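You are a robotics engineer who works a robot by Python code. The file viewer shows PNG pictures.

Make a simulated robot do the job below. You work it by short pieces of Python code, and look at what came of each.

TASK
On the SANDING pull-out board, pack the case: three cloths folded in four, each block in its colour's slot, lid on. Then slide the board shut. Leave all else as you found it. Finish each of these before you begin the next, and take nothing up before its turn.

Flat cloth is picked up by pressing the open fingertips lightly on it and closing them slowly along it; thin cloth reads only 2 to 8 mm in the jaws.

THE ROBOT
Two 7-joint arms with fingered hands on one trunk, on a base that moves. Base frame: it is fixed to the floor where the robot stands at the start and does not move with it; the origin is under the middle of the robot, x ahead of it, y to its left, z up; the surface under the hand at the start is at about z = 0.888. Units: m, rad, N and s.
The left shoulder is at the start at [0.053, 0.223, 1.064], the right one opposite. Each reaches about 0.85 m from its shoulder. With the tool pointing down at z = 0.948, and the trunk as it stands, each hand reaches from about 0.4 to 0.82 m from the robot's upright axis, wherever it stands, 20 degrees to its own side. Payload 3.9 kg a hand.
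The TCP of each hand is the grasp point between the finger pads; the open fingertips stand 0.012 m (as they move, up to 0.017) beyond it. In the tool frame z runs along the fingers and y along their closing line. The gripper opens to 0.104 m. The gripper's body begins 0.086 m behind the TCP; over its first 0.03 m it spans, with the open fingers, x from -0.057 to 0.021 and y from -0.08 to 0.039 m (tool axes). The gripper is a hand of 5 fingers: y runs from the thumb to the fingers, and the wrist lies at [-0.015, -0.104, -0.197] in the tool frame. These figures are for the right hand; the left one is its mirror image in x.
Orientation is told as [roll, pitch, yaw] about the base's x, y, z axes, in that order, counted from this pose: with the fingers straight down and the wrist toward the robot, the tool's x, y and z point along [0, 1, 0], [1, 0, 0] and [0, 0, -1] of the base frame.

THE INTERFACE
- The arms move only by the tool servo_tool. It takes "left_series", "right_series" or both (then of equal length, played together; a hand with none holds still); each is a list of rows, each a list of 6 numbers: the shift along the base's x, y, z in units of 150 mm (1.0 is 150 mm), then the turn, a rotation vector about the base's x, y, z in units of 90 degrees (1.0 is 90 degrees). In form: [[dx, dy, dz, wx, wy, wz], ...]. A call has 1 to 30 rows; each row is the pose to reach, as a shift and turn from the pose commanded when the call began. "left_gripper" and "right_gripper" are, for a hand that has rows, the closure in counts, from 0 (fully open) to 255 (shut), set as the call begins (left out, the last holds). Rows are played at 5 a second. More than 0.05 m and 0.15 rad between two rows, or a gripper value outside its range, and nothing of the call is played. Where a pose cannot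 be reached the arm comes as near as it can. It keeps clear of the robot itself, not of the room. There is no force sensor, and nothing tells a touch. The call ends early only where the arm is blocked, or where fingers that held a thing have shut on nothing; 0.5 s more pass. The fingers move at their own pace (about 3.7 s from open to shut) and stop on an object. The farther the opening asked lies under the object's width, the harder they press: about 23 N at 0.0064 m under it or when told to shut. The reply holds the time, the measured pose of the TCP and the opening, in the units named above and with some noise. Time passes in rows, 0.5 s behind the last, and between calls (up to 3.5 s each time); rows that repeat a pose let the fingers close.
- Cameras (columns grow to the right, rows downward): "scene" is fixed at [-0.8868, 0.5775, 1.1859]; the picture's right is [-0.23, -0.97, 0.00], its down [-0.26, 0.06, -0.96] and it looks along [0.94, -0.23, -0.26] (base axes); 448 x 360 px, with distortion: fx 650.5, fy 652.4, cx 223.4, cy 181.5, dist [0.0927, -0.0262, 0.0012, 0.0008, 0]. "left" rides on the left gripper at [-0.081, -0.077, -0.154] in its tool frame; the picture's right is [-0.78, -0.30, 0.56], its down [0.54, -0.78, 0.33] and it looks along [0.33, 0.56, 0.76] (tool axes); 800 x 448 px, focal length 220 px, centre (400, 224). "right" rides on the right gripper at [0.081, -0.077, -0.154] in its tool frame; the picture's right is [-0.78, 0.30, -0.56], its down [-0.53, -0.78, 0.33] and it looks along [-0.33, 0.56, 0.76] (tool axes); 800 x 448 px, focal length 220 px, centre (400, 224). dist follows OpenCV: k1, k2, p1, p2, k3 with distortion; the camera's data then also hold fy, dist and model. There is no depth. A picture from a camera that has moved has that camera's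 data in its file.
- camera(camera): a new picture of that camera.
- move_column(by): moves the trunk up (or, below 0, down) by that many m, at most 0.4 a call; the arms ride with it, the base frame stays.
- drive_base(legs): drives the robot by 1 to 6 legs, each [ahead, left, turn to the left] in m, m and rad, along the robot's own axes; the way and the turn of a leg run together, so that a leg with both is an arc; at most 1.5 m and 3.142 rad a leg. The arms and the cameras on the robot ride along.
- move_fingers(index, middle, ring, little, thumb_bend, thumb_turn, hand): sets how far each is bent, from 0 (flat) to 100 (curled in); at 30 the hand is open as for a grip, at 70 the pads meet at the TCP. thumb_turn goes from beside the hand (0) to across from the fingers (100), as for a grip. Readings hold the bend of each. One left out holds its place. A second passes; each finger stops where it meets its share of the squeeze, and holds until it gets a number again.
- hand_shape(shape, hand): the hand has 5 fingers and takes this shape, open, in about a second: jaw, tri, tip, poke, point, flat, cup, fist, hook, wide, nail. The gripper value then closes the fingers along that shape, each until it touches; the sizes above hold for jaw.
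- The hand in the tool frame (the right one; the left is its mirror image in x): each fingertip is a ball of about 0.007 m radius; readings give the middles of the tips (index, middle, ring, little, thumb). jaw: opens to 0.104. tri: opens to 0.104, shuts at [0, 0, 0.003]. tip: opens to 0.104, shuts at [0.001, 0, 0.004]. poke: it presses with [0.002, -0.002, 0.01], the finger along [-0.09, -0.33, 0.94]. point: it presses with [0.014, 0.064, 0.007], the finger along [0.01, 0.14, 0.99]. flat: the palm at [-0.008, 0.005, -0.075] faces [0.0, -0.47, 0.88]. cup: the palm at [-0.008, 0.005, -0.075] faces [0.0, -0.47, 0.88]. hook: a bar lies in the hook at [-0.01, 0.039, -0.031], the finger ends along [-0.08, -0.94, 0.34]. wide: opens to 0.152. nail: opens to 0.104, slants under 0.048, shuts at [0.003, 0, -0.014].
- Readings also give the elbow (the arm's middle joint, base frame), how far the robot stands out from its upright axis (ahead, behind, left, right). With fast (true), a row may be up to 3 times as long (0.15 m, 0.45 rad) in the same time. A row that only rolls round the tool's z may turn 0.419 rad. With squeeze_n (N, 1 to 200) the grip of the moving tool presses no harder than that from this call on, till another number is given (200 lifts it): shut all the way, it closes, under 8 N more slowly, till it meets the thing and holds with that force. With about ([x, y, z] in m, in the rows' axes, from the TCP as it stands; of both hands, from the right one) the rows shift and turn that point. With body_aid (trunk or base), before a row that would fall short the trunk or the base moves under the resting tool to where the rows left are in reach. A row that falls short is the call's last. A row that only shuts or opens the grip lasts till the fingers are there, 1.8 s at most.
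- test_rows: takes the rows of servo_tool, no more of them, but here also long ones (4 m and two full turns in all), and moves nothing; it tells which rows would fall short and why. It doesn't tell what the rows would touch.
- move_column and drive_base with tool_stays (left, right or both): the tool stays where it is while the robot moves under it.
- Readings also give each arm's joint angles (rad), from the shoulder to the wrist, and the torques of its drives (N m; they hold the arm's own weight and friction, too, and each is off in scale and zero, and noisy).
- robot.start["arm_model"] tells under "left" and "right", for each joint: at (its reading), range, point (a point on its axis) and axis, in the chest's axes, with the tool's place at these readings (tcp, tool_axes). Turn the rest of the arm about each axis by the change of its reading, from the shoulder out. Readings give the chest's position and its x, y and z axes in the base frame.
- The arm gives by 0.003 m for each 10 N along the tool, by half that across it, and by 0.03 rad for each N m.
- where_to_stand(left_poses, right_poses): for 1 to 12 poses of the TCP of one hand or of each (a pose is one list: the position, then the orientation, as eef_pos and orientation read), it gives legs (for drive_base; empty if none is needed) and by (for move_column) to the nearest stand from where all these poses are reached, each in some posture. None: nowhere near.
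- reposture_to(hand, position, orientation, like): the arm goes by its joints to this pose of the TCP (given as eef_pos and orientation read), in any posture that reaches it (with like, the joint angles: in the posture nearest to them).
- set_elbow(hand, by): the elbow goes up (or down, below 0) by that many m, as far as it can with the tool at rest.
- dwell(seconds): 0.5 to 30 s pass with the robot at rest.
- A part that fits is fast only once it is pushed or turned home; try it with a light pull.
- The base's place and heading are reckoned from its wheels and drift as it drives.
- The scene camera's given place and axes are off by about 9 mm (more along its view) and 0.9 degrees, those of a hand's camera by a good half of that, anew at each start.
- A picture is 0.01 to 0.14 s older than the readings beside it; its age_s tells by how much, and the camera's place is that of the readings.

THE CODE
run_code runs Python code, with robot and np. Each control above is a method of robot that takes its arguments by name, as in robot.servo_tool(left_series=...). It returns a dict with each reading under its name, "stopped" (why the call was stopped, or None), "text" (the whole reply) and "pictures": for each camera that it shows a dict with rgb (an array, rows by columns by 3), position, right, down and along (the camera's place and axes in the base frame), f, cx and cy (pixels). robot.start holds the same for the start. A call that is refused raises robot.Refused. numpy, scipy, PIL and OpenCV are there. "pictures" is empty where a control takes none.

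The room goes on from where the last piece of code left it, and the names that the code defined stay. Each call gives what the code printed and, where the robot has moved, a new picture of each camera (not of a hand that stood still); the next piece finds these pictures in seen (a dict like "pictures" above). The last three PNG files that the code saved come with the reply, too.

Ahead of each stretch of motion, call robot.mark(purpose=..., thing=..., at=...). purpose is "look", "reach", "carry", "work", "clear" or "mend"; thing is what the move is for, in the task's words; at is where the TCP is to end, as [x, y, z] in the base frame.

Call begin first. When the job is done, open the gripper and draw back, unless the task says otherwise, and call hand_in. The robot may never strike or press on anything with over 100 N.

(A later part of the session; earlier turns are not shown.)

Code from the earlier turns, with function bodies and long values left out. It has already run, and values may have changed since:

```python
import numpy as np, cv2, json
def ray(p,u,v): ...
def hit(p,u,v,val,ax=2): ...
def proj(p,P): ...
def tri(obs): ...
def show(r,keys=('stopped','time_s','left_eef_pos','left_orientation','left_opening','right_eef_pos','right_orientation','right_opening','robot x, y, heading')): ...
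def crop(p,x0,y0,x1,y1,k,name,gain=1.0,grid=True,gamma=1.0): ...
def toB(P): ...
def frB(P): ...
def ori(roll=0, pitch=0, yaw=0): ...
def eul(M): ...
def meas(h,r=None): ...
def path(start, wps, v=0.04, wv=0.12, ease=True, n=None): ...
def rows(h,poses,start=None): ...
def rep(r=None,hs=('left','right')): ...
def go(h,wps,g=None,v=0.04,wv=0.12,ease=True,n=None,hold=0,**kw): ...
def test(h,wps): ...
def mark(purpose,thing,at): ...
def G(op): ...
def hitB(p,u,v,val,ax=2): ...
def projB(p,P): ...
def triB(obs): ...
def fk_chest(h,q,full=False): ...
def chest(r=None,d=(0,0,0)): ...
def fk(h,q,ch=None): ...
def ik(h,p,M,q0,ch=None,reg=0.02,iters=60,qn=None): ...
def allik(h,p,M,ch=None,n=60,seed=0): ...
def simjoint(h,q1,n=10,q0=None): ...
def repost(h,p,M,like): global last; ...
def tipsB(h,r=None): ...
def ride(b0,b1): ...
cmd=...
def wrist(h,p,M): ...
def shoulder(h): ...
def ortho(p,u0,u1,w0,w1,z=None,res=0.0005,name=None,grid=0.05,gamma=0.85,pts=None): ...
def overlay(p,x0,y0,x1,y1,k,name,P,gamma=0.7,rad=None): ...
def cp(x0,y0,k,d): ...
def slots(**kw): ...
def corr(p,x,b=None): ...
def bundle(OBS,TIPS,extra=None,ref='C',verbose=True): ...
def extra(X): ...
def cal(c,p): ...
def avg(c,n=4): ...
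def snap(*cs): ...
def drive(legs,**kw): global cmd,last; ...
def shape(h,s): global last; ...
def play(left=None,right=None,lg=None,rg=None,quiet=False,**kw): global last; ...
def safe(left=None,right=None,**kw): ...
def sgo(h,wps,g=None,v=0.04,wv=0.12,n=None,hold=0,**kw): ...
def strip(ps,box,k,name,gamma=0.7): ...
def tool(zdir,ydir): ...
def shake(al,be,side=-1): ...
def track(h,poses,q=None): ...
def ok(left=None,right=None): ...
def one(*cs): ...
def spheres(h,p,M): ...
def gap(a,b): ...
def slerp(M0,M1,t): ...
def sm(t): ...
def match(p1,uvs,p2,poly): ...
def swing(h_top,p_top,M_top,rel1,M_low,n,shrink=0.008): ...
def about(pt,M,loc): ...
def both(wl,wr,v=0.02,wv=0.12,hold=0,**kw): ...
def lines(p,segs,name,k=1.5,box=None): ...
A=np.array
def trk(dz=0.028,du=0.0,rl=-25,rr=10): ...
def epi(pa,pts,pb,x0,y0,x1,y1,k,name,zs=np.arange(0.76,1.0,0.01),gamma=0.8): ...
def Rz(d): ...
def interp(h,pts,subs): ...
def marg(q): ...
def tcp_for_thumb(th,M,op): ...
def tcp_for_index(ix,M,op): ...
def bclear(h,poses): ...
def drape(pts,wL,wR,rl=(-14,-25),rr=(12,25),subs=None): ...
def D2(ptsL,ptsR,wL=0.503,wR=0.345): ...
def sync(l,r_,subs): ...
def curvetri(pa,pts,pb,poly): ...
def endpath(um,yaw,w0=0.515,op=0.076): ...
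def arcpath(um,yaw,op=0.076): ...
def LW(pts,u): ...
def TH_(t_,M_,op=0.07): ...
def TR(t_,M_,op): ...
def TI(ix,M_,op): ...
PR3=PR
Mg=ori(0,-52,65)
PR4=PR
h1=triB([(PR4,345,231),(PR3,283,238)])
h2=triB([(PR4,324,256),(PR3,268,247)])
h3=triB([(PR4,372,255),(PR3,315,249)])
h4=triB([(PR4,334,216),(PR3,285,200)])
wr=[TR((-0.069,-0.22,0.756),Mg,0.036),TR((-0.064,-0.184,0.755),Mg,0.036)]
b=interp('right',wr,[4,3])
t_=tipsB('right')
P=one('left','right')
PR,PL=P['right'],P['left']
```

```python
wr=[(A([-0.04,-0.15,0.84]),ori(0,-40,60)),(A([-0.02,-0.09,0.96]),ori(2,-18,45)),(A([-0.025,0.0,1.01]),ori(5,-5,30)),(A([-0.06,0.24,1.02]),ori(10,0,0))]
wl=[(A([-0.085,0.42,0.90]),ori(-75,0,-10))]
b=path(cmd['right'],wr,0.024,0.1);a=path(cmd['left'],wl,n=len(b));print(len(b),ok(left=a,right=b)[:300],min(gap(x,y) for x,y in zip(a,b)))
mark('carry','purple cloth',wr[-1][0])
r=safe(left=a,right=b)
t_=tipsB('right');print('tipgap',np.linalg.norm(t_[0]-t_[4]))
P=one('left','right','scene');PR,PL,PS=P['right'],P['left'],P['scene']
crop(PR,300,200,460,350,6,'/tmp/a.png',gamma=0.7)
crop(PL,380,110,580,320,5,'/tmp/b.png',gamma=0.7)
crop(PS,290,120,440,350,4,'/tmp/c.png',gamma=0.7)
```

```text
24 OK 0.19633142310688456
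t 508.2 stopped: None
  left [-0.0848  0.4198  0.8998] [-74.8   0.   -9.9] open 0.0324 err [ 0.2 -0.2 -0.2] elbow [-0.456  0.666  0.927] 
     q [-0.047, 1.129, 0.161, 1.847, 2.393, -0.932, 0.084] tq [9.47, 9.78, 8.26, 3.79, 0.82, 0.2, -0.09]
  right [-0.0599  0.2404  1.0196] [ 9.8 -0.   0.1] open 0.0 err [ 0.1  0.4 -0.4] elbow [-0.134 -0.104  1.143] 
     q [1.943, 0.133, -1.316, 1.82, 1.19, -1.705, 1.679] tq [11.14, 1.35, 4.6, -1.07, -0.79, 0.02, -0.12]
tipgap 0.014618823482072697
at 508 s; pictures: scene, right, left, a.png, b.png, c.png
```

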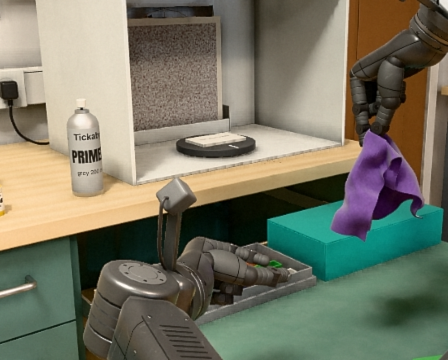

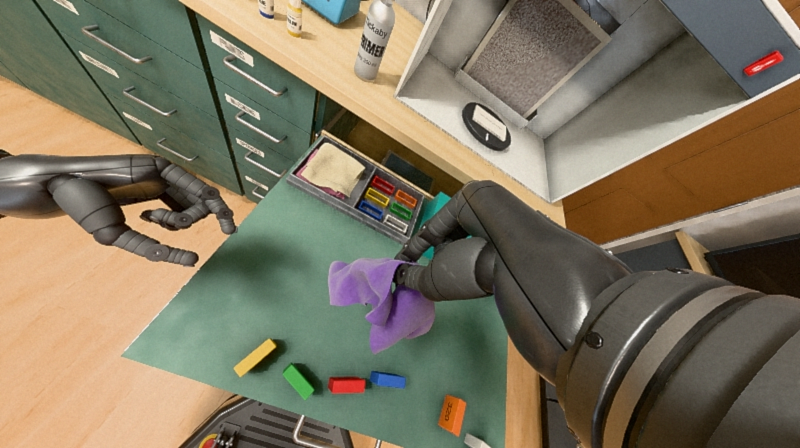

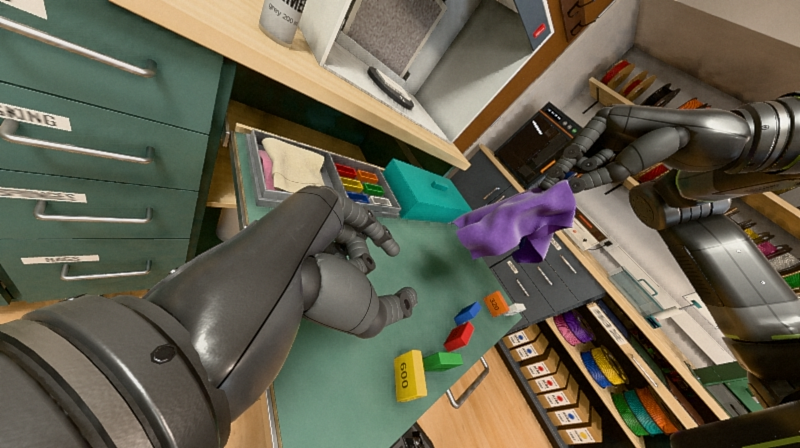

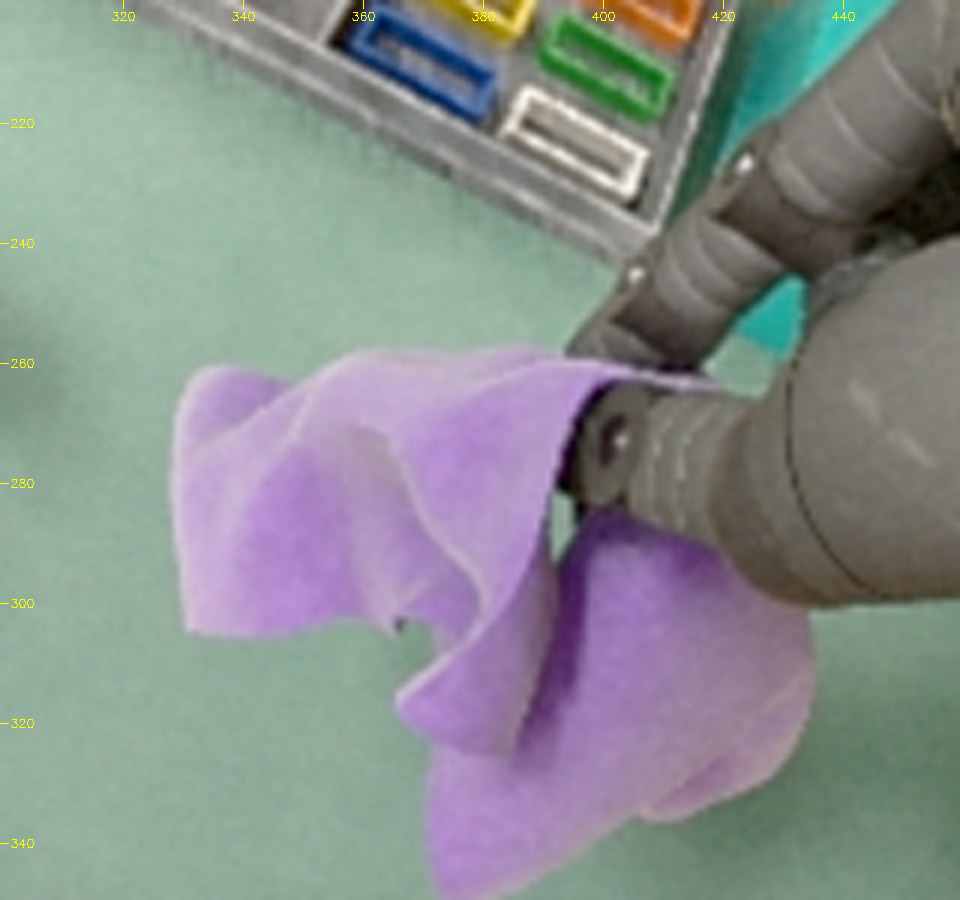

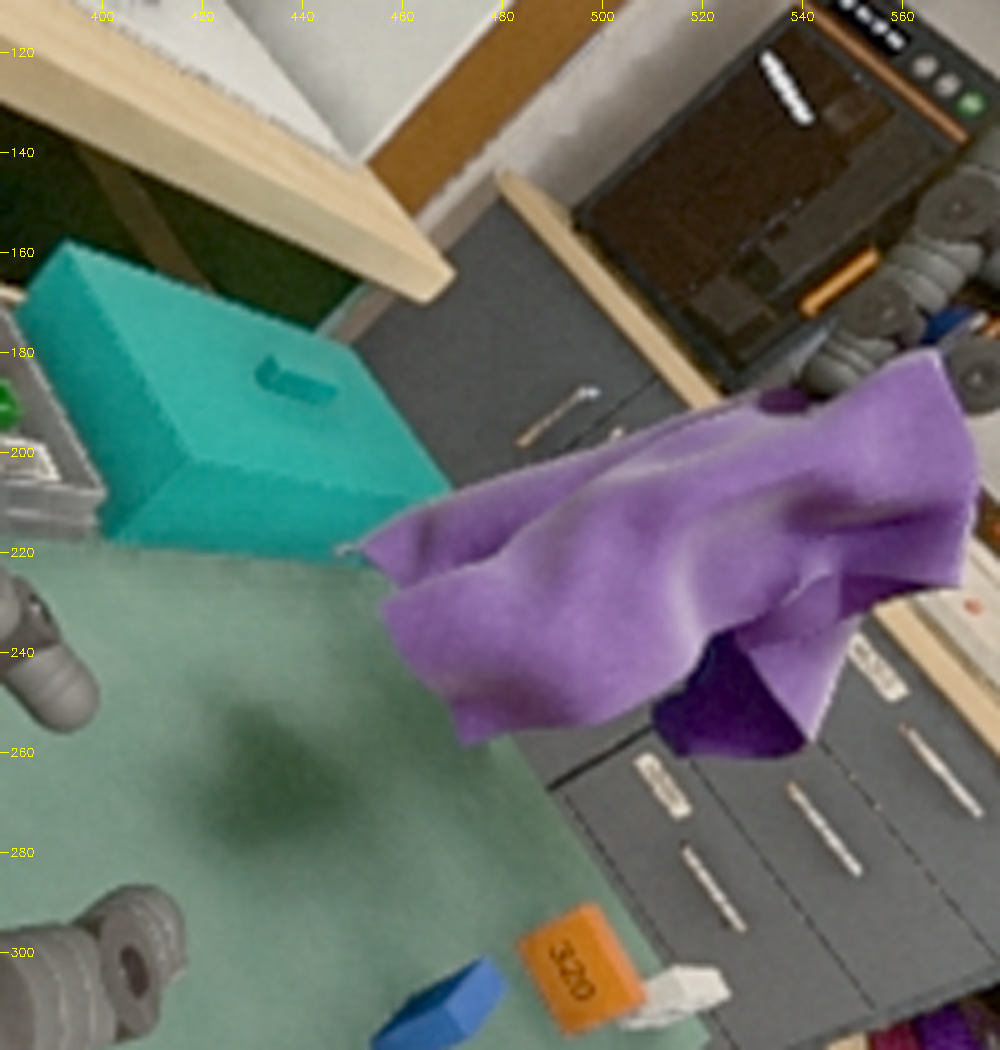

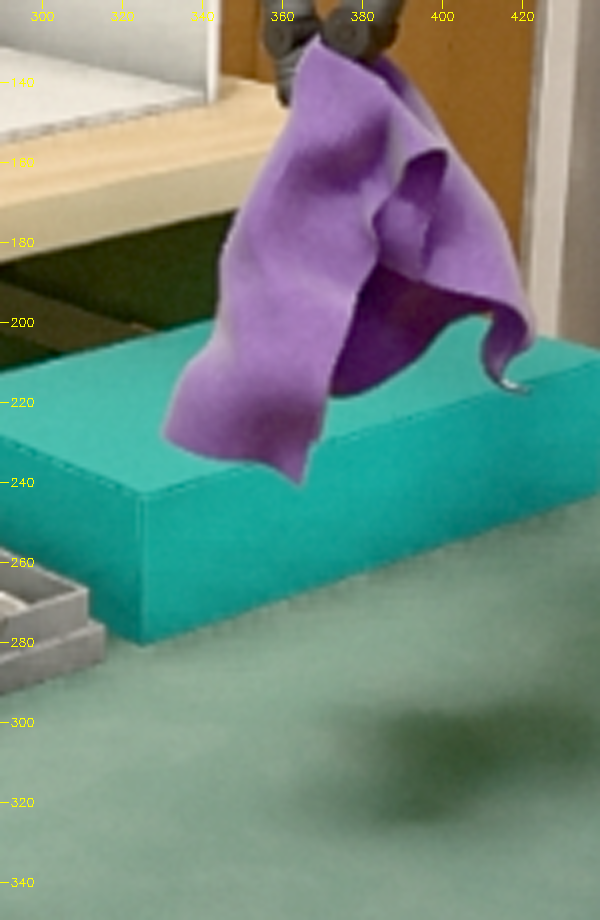

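```python
P=one('left','right','scene');PR,PL,PS=P['right'],P['left'],P['scene']
crop(PS,320,165,430,255,10,'/tmp/a.png',gamma=0.7)
crop(PL,440,200,550,270,10,'/tmp/b.png',gamma=0.7)
crop(PR,315,250,405,335,11,'/tmp/c.png',gamma=0.9)
```

```text
at 510 s; pictures: a.png, b.png, c.png
```

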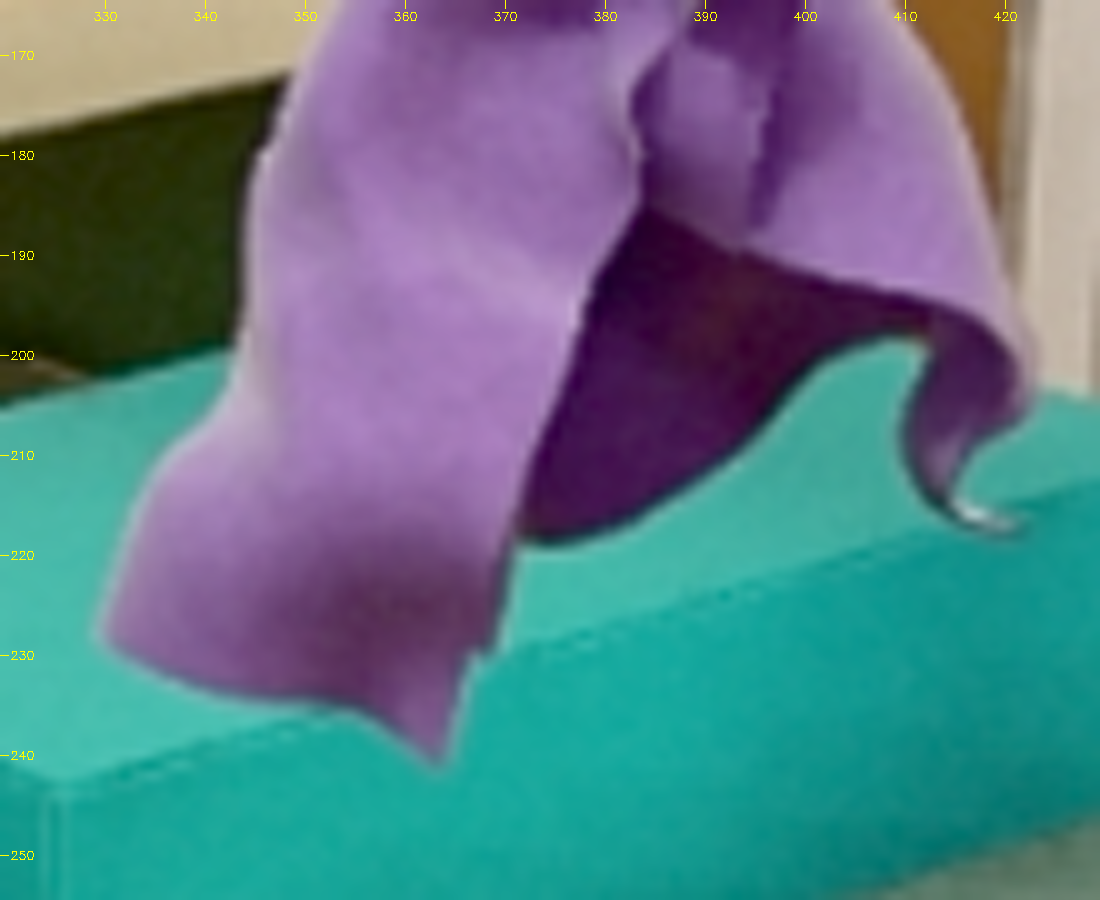

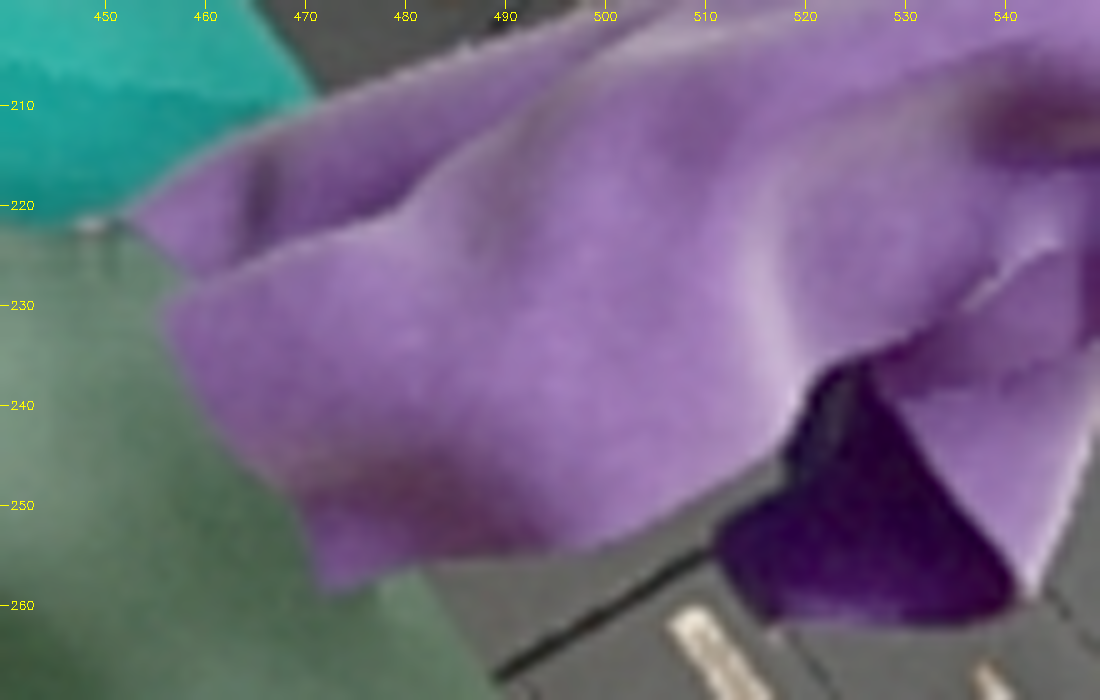

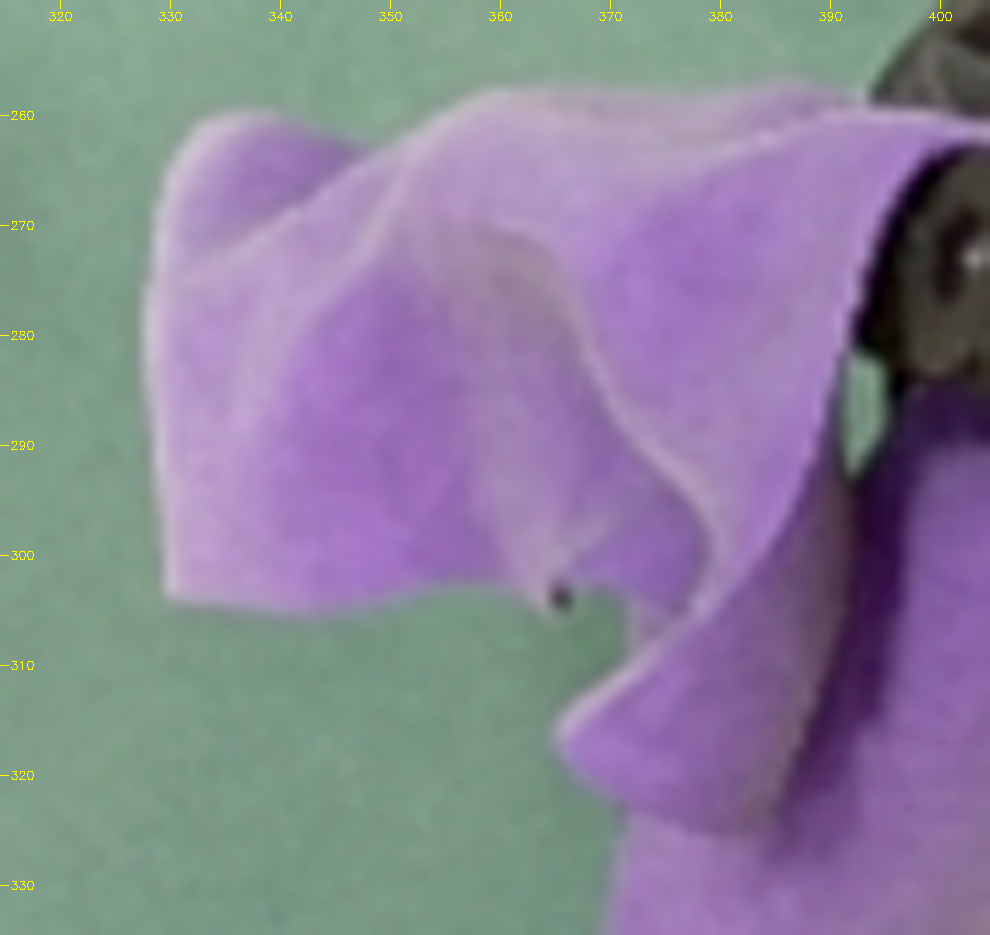

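```python
for nm,o in [('corner',[(PS,363.5,241.5),(PL,472,259)]),('left',[(PS,329,228),(PL,455.5,231)]),('curl',[(PS,421,217),(PL,517,262)]),('farcorner',[(PS,368,230),(PL,448,222)]),('edge mid',[(PS,377,195),(PL,517,244)]),('nearpleat',[(PS,422,204),(PL,542,259)]),('n',[(PS,394,189),(PL,527,238)])]:
    p_,e=triB(o);print(nm,np.round(p_,4),e,np.round(projB(PR,p_),1),round(np.linalg.norm(p_-cmd['right'][0]),3))
curvetri(PS,[(368,225),(371,215),(375,202),(380,190)],PL,[(472,259),(482,256),(497,254.5),(508,250),(517,244),(520,238),(530,233)])
curvetri(PS,[(355,235.5),(345,234.5),(336,232)],PL,[(472,259),(469,250),(461,242),(455.5,231)]);
```

```text
corner [-0.0803  0.2629  0.8928] [0.9 0.9] [[339.7 297.7]] 0.131
left [-0.042   0.286   0.9049] [1. 1.] [[338.6 260.6]] 0.125
curl [-0.1074  0.1889  0.9181] [0.2 0.2] [[391.3 342.5]] 0.123
farcorner [0.0355 0.1322 0.8411] [4.3 3.1] [[426.1 270.5]] 0.23
edge mid [-0.0934  0.2555  0.953 ] [3.  3.1] [[352.4 304.4]] 0.076
nearpleat [-0.122   0.2075  0.9476] [3.6 3.4] [[382.1 351.9]] 0.101
n [-0.0898  0.2213  0.9569] [0.4 0.4] [[384.3 313.7]] 0.072
(368, 225) [-0.0908  0.2668  0.9196] [0.1 0.1]
(371, 215) [-0.0949  0.2666  0.9339] [0.1 0.1]
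(375, 202) [-0.0946  0.2601  0.9491] [0. 0.]
(380, 190) [-0.0893  0.2461  0.9607] [0.1 0.1]
(355, 235.5) [-0.0175  0.2129  0.8722] [0.2 0.2]
(345, 234.5) [-0.0348  0.2495  0.8871] [0. 0.]
(336, 232) [-0.0384  0.2696  0.8961] [0. 0.]
at 510 s; pictures: none, as the robot has not moved
```

```python
for yr,yl in[(-65,28),(-70,25)]:
    wr=[(A([-0.03,0.27,1.02]),ori(10,0,yr))]
    Ml_=ori(-82,0,yl)
    wl=[(A([-0.018,0.298,0.905])-Ml_[:,2]*0.06,Ml_)]
    b=path(cmd['right'],wr,0.02,0.09);a=path(cmd['left'],wl,n=len(b))
    a2=path(a[-1],[(A([-0.015,0.29,0.905]),Ml_)],n=4)
    print(len(b),ok(left=a+a2,right=b+[b[-1]]*4)[:300],min(gap(x,y) for x,y in zip(a+a2,b+[b[-1]]*4)))
```

```text
14 OK 0.09363358485753745
15 right hand would fall short: row 15, 16, 17, 18, 19 (row 15: the arm would meet the robot's body; short by 0.002 m and 0.07 rad; the last pose is in reach with the trunk moved by 0.05 m; with body_aid the robot looks for a place f 0.09406361331430226
at 510 s; pictures: scene
```

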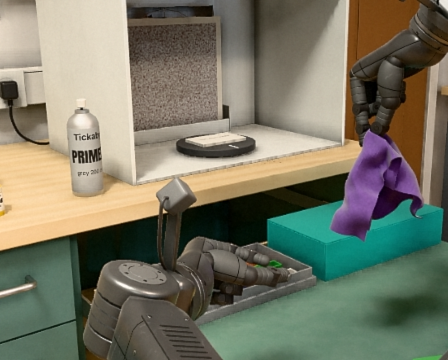

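```python
wr=[(A([-0.03,0.27,1.02]),ori(10,0,-62))]
Ml_=ori(-82,0,28)
wl=[(A([-0.02,0.298,0.905])-Ml_[:,2]*0.06,Ml_)]
b=path(cmd['right'],wr,0.02,0.09);a=path(cmd['left'],wl,n=len(b))
mark('reach','purple cloth',[-0.018,0.295,0.905])
r=safe(left=a,right=b,lg=G(0.028))
P=one('left','right','scene');PR,PL,PS=P['right'],P['left'],P['scene']
crop(PS,250,130,400,260,7,'/tmp/a.png',gamma=0.7)
crop(PL,360,130,600,330,4,'/tmp/b.png',gamma=0.7)
crop(PR,290,220,450,370,6,'/tmp/c.png',gamma=0.9)
```

```text
t 513.7 stopped: None
  left [-0.0483  0.3502  0.9131] [-81.6  -0.1  28. ] open 0.0267 err [-0.4 -0.3 -0.3] elbow [-0.436  0.688  0.997] 
     q [0.059, 1.386, -0.401, 2.365, 2.512, 0.449, 0.12] tq [8.0, 8.63, 7.67, 3.92, -0.52, 0.12, -0.02]
  right [-0.0297  0.2707  1.0199] [  9.9  -0.1 -61.9] open 0.0 err [ 0.3  0.7 -0.1] elbow [-0.178  0.04   1.204] 
     q [2.192, -0.311, -1.634, 1.154, 1.538, -1.991, 2.468] tq [11.13, 4.28, 3.1, -2.23, -0.7, -0.44, -0.15]
at 514 s; pictures: scene, right, left, a.png, b.png, c.png
```

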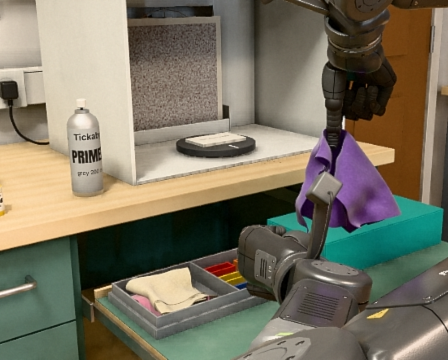

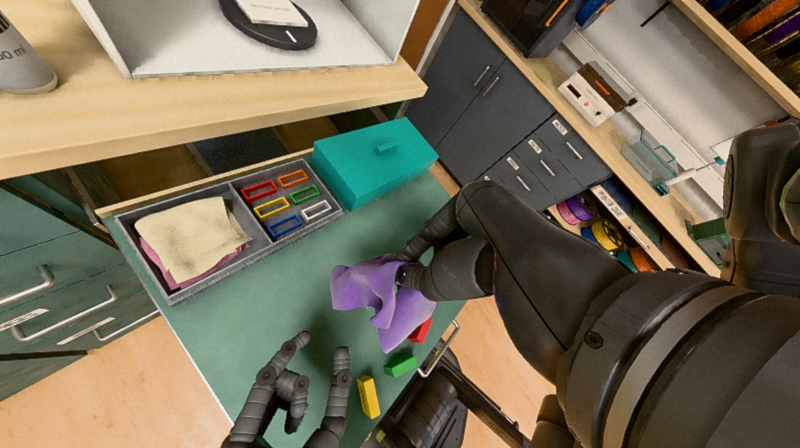

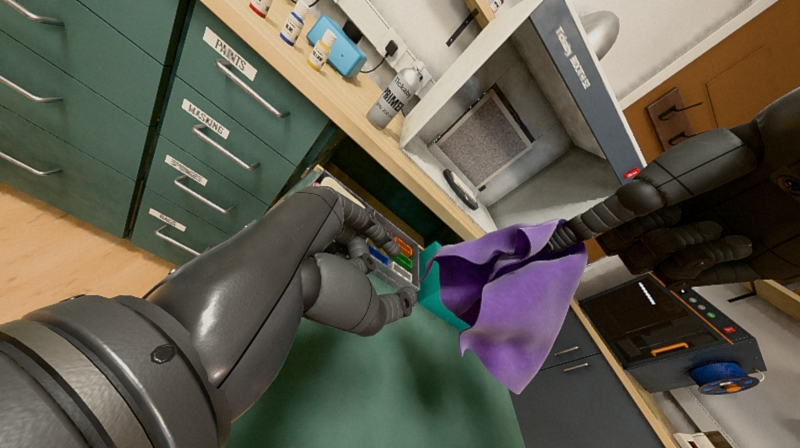

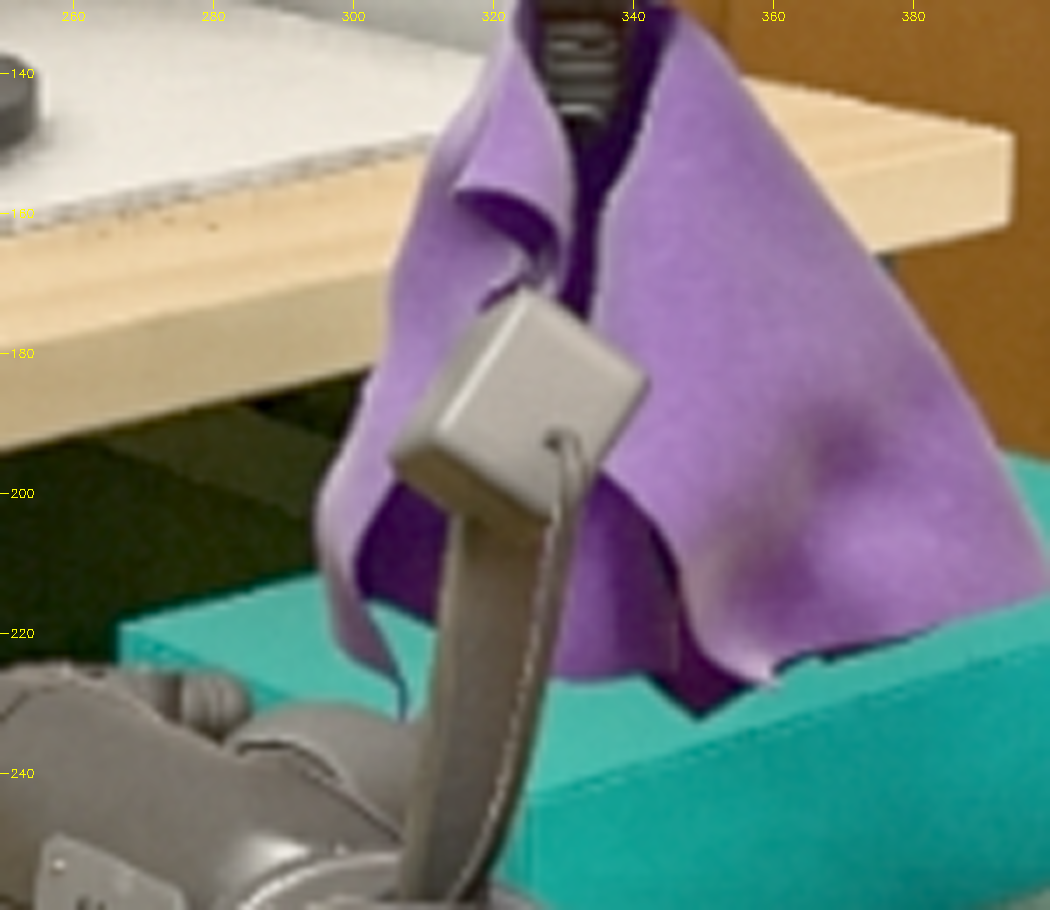

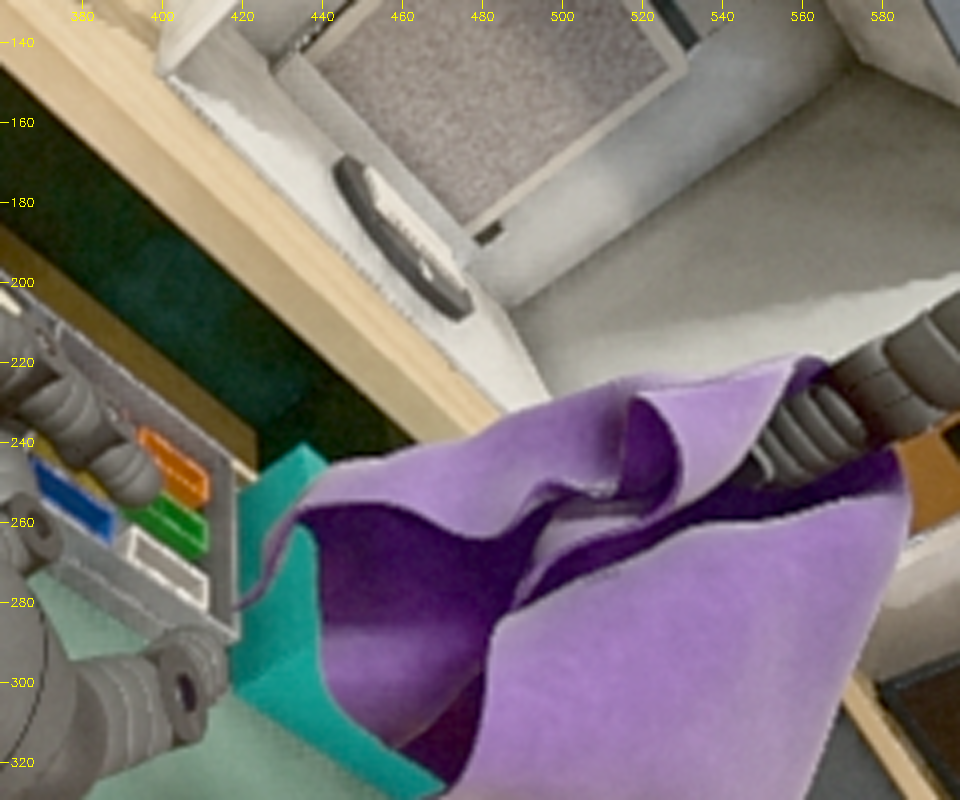

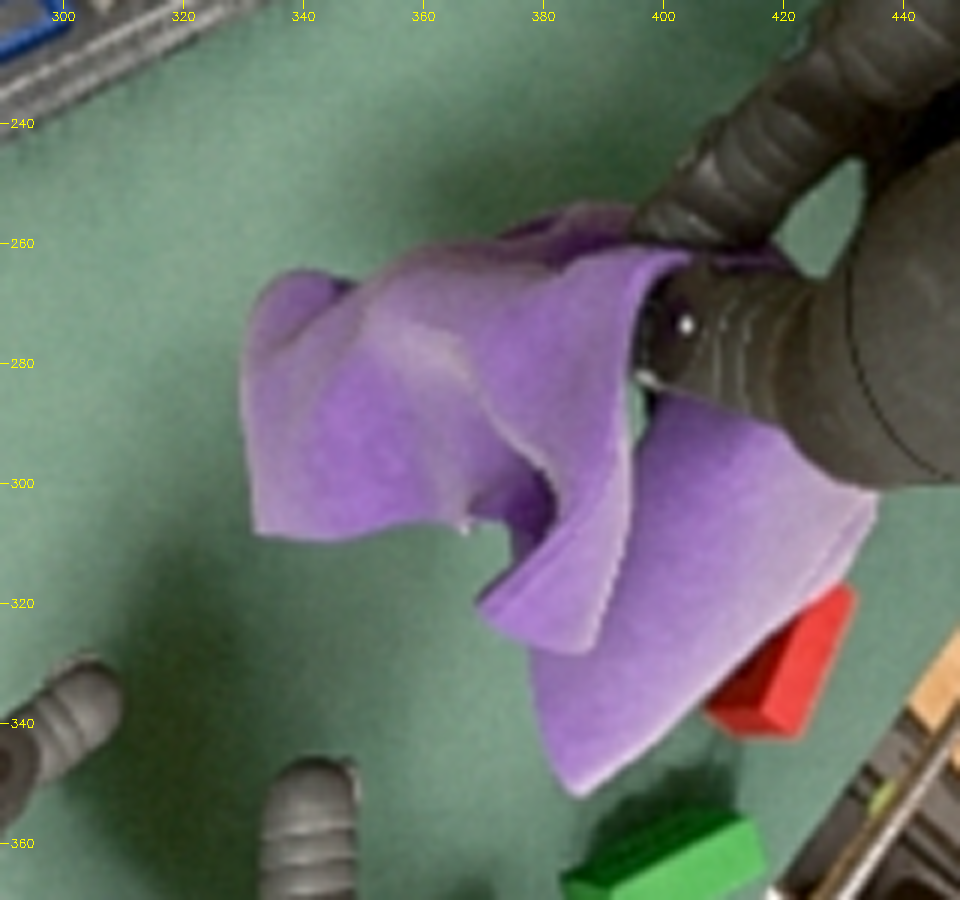

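```python
P=one('left','right','scene');PR,PL,PS=P['right'],P['left'],P['scene']
crop(PL,405,225,485,305,13,'/tmp/b.png',gamma=0.7)
crop(PS,285,185,325,240,16,'/tmp/a.png',gamma=0.7)
crop(PR,320,255,380,320,14,'/tmp/c.png',gamma=0.9)
```

```text
at 514 s; pictures: b.png, a.png, c.png
```

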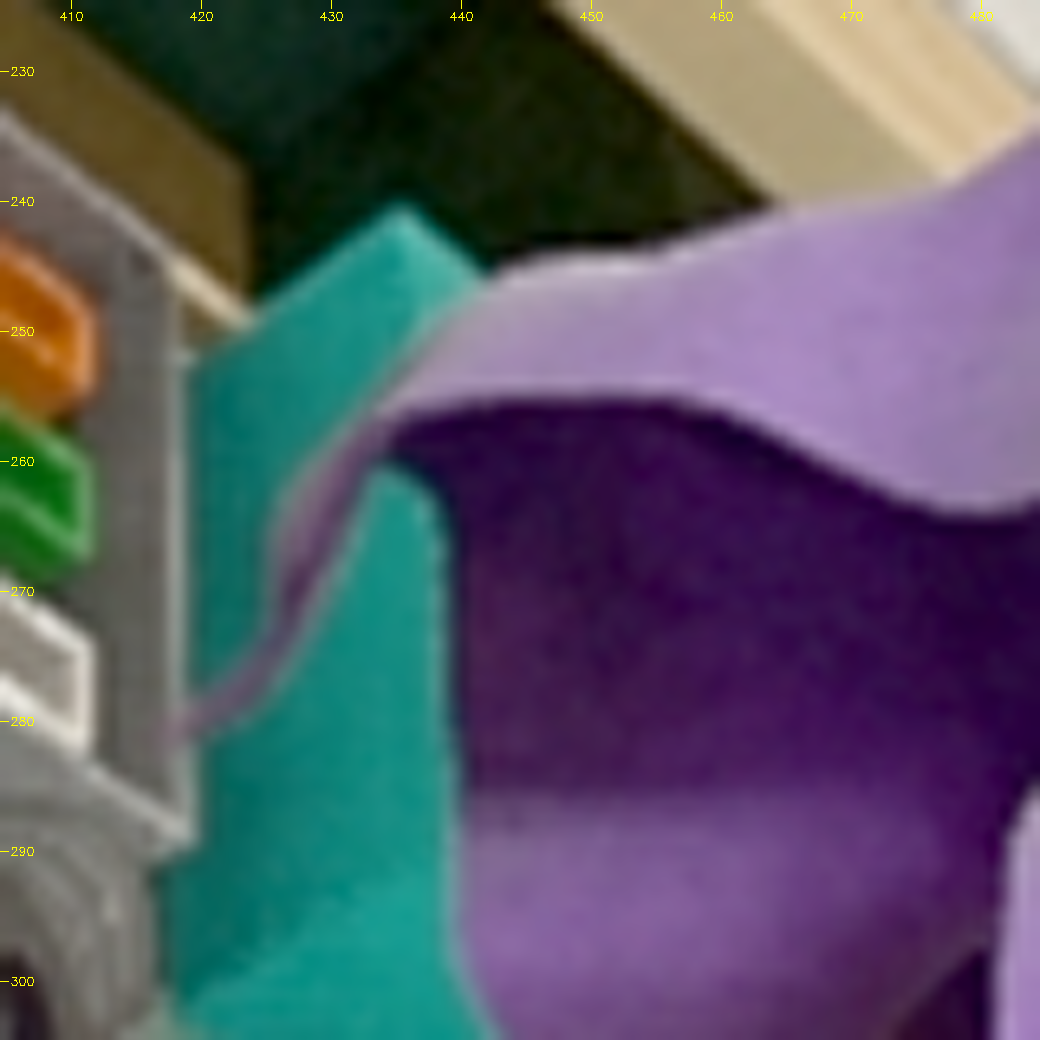

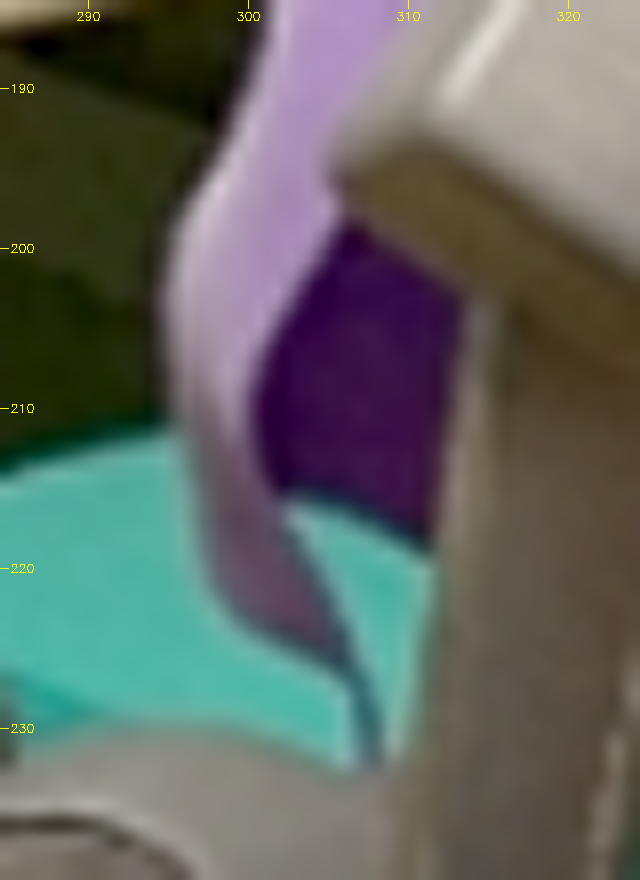

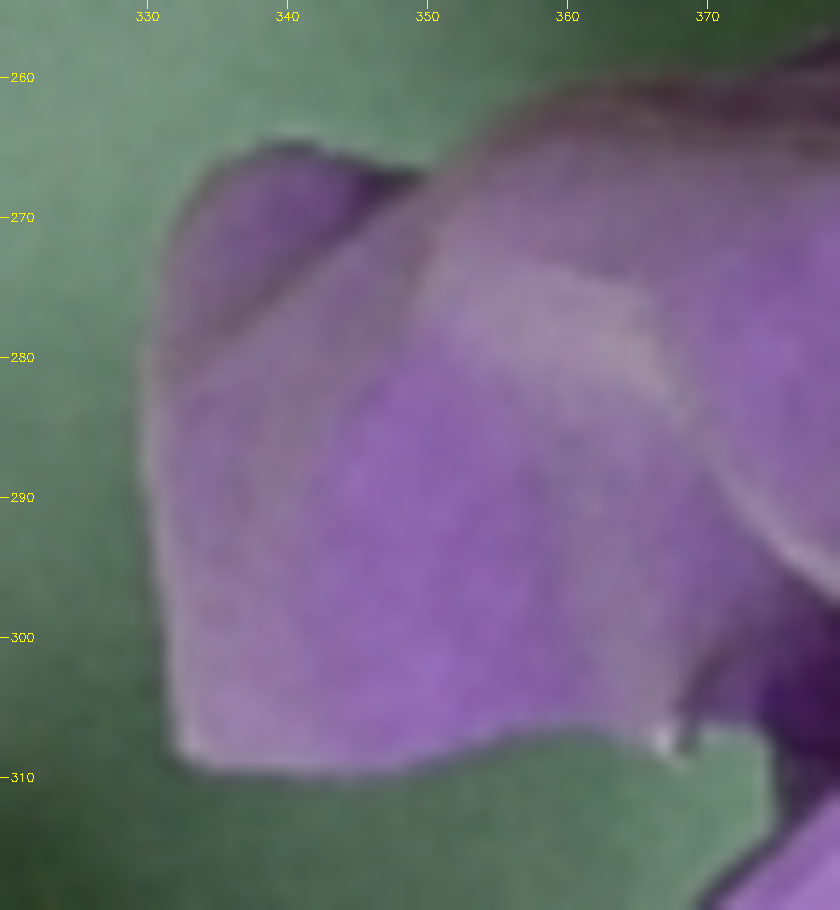

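```python
for nm,o in [('corner',[(PS,308,233),(PL,417,282)]),('bulge',[(PR,332,309),(PL,434,257)]),('bulge2',[(PR,332,309),(PS,300,211)]),('farlow',[(PS,298,222),(PL,425,266)]),('farlow2',[(PR,339,265),(PL,427,263)]),('edge',[(PR,348,309.5),(PL,458,255.5)])]:
    p_,e=triB(o);print(nm,np.round(p_,4),e,np.round(projB(PR,p_),1))
print(np.round(tipsB('left')[[0,4]],4),np.round(Ml_,2))
```

```text
corner [-0.0412  0.324   0.908 ] [1.9 2.7] [[337.  324.7]]
bulge [-0.0226  0.3238  0.93  ] [1.3 1.4] [[330.8 309.2]]
bulge2 [-0.0242  0.3217  0.9316] [1.6 1.3] [[333.6 308.9]]
farlow [-0.0269  0.3255  0.9188] [0.2 0.3] [[330.1 314.5]]
farlow2 [0.0189 0.2836 0.8932] [5.6 5.9] [[333.4 265.7]]
edge [-0.0319  0.3168  0.9515] [2.2 2.6] [[345.8 309.7]]
[[-0.0273  0.3569  0.9118]
 [-0.0658  0.3374  0.913 ]] [[-0.07  0.88  0.46]
 [ 0.12  0.47 -0.87]
 [-0.99  0.   -0.14]]
at 514 s; pictures: none, as the robot has not moved
```

```python
for px in[(417,282),(425,276),(430,265),(434,257)]:
    print(px,[(np.round(hitB(PL,*px,z),3).tolist(),np.round(projB(PR,hitB(PL,*px,z))[0]).tolist()) for z in(0.89,0.90,0.91,0.92)])
```

```text
(417, 282) [([-0.017, 0.306, 0.89], [335.0, 299.0]), ([-0.029, 0.317, 0.9], [335.0, 312.0]), ([-0.042, 0.328, 0.91], [335.0, 327.0]), ([-0.054, 0.338, 0.92], [335.0, 344.0])]
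(425, 276) [([0.0, 0.293, 0.89], [335.0, 282.0]), ([-0.013, 0.304, 0.9], [336.0, 295.0]), ([-0.027, 0.316, 0.91], [336.0, 310.0]), ([-0.041, 0.328, 0.92], [336.0, 327.0])]
(430, 265) [([0.026, 0.282, 0.89], [331.0, 261.0]), ([0.01, 0.294, 0.9], [331.0, 275.0]), ([-0.006, 0.307, 0.91], [332.0, 290.0]), ([-0.022, 0.319, 0.92], [332.0, 307.0])]
(434, 257) [([0.048, 0.272, 0.89], [328.0, 244.0]), ([0.031, 0.285, 0.9], [328.0, 258.0]), ([0.013, 0.298, 0.91], [328.0, 273.0]), ([-0.005, 0.312, 0.92], [329.0, 290.0])]
at 514 s; pictures: none, as the robot has not moved
```

```python
p_=A([-0.014,0.309,0.909])
mark('reach','purple cloth',p_)
r=sgo('left',[(p_-Ml_[:,2]*0.025,Ml_),(p_,Ml_)],v=0.012)
P=one('left','right','scene');PR,PL,PS=P['right'],P['left'],P['scene']
crop(PL,360,215,470,325,9,'/tmp/b.png',gamma=0.6)
crop(PR,295,250,395,350,9,'/tmp/c.png',gamma=0.8)
```

```text
t 516.0 stopped: None
  left [-0.0141  0.3087  0.9091] [-81.8   0.   28. ] open 0.0267 err [-0.1 -0.3  0.1] elbow [-0.389  0.667  0.948] 
     q [0.506, 1.199, -0.78, 2.299, 2.772, 0.524, -0.197] tq [10.96, 7.27, 7.85, 4.7, -0.5, -0.11, -0.04]
at 516 s; pictures: scene, left, b.png, c.png
```

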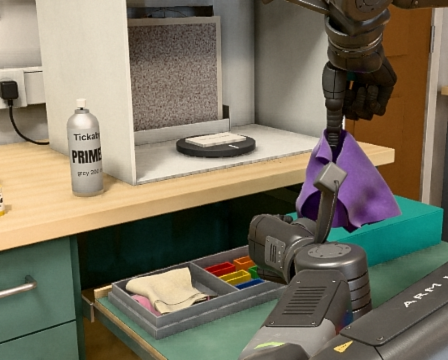

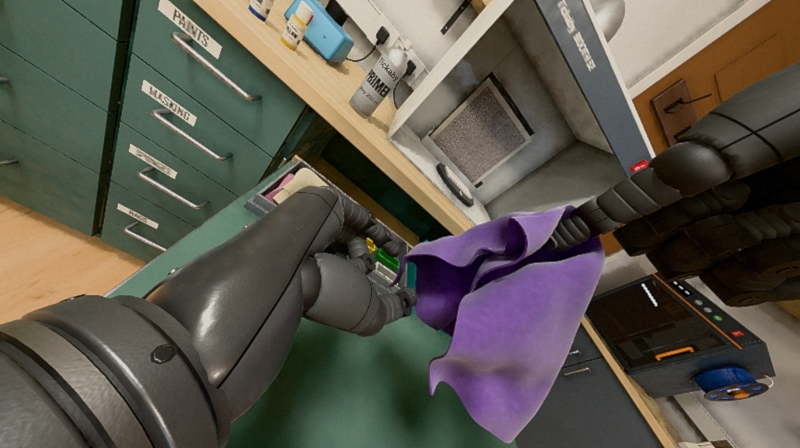

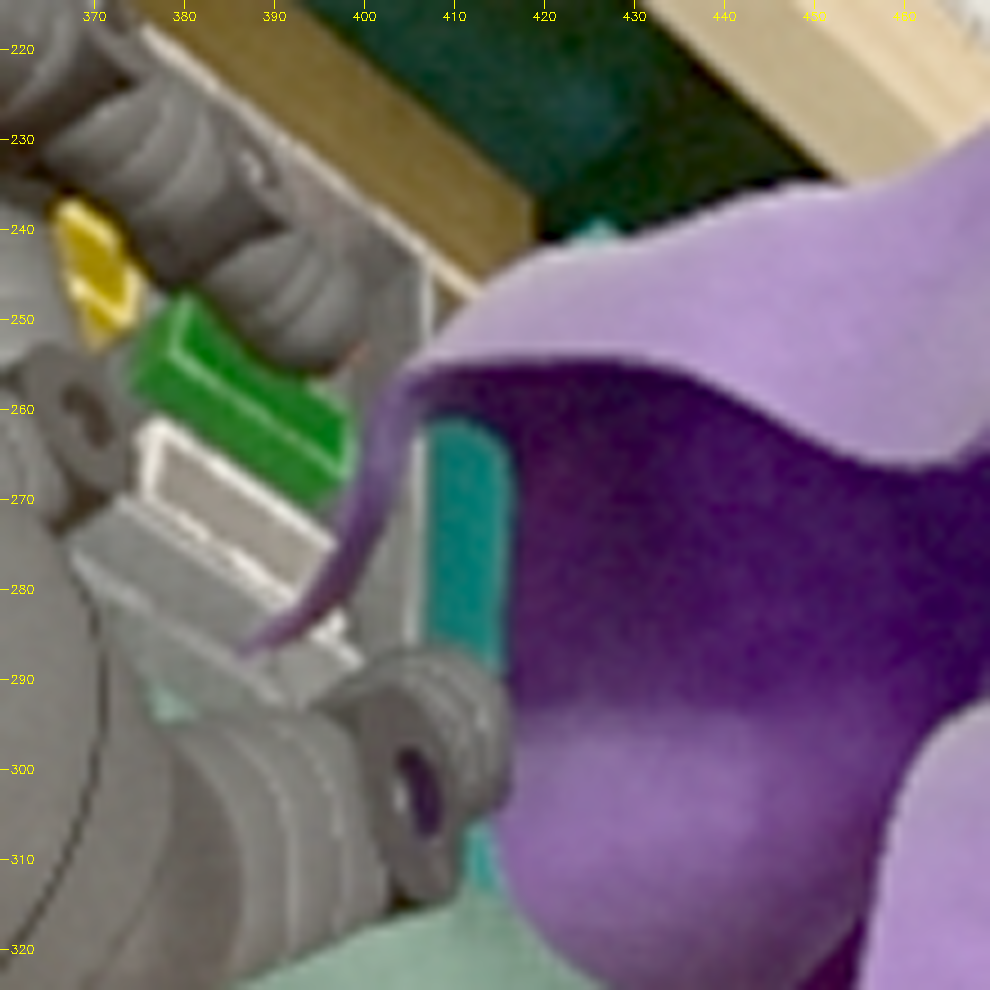

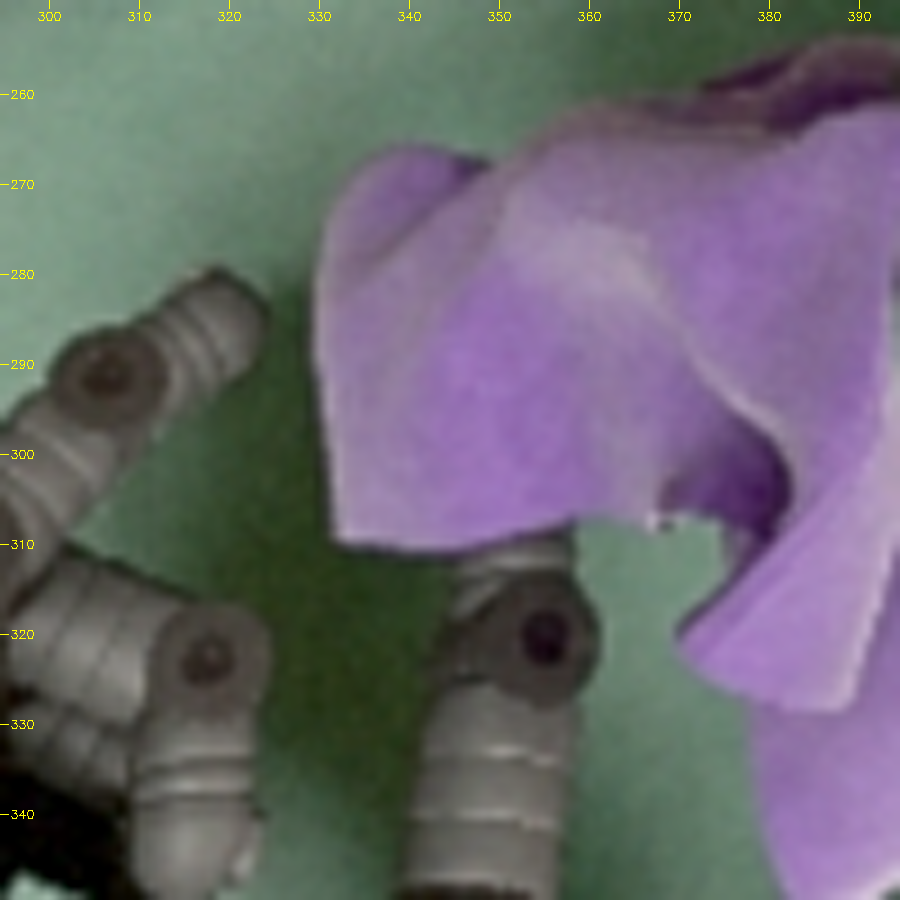

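```python
p_=cmd['left'][0]-Ml_[:,2]*0.002
r=sgo('left',[(p_,Ml_)],g=255,n=2,hold=5,squeeze_n=14)
t_=tipsB('left');print('tipgap',np.linalg.norm(t_[0]-t_[4]))
P=one('left','right','scene');PR,PL,PS=P['right'],P['left'],P['scene']
crop(PL,350,215,460,325,9,'/tmp/b.png',gamma=0.6)
crop(PR,295,250,395,350,9,'/tmp/c.png',gamma=0.8)
```

```text
t 518.9 stopped: None
  left [-0.015   0.3106  0.9092] [-81.8   0.   28. ] open 0.0 err [-0.1 -0.2 -0.1] elbow [-0.391  0.668  0.949] 
     q [0.497, 1.206, -0.773, 2.302, 2.765, 0.52, -0.188] tq [11.67, 6.96, 7.51, 4.58, -0.51, -0.08, -0.1]
tipgap 0.014675489770362008
at 519 s; pictures: scene, left, b.png, c.png
```

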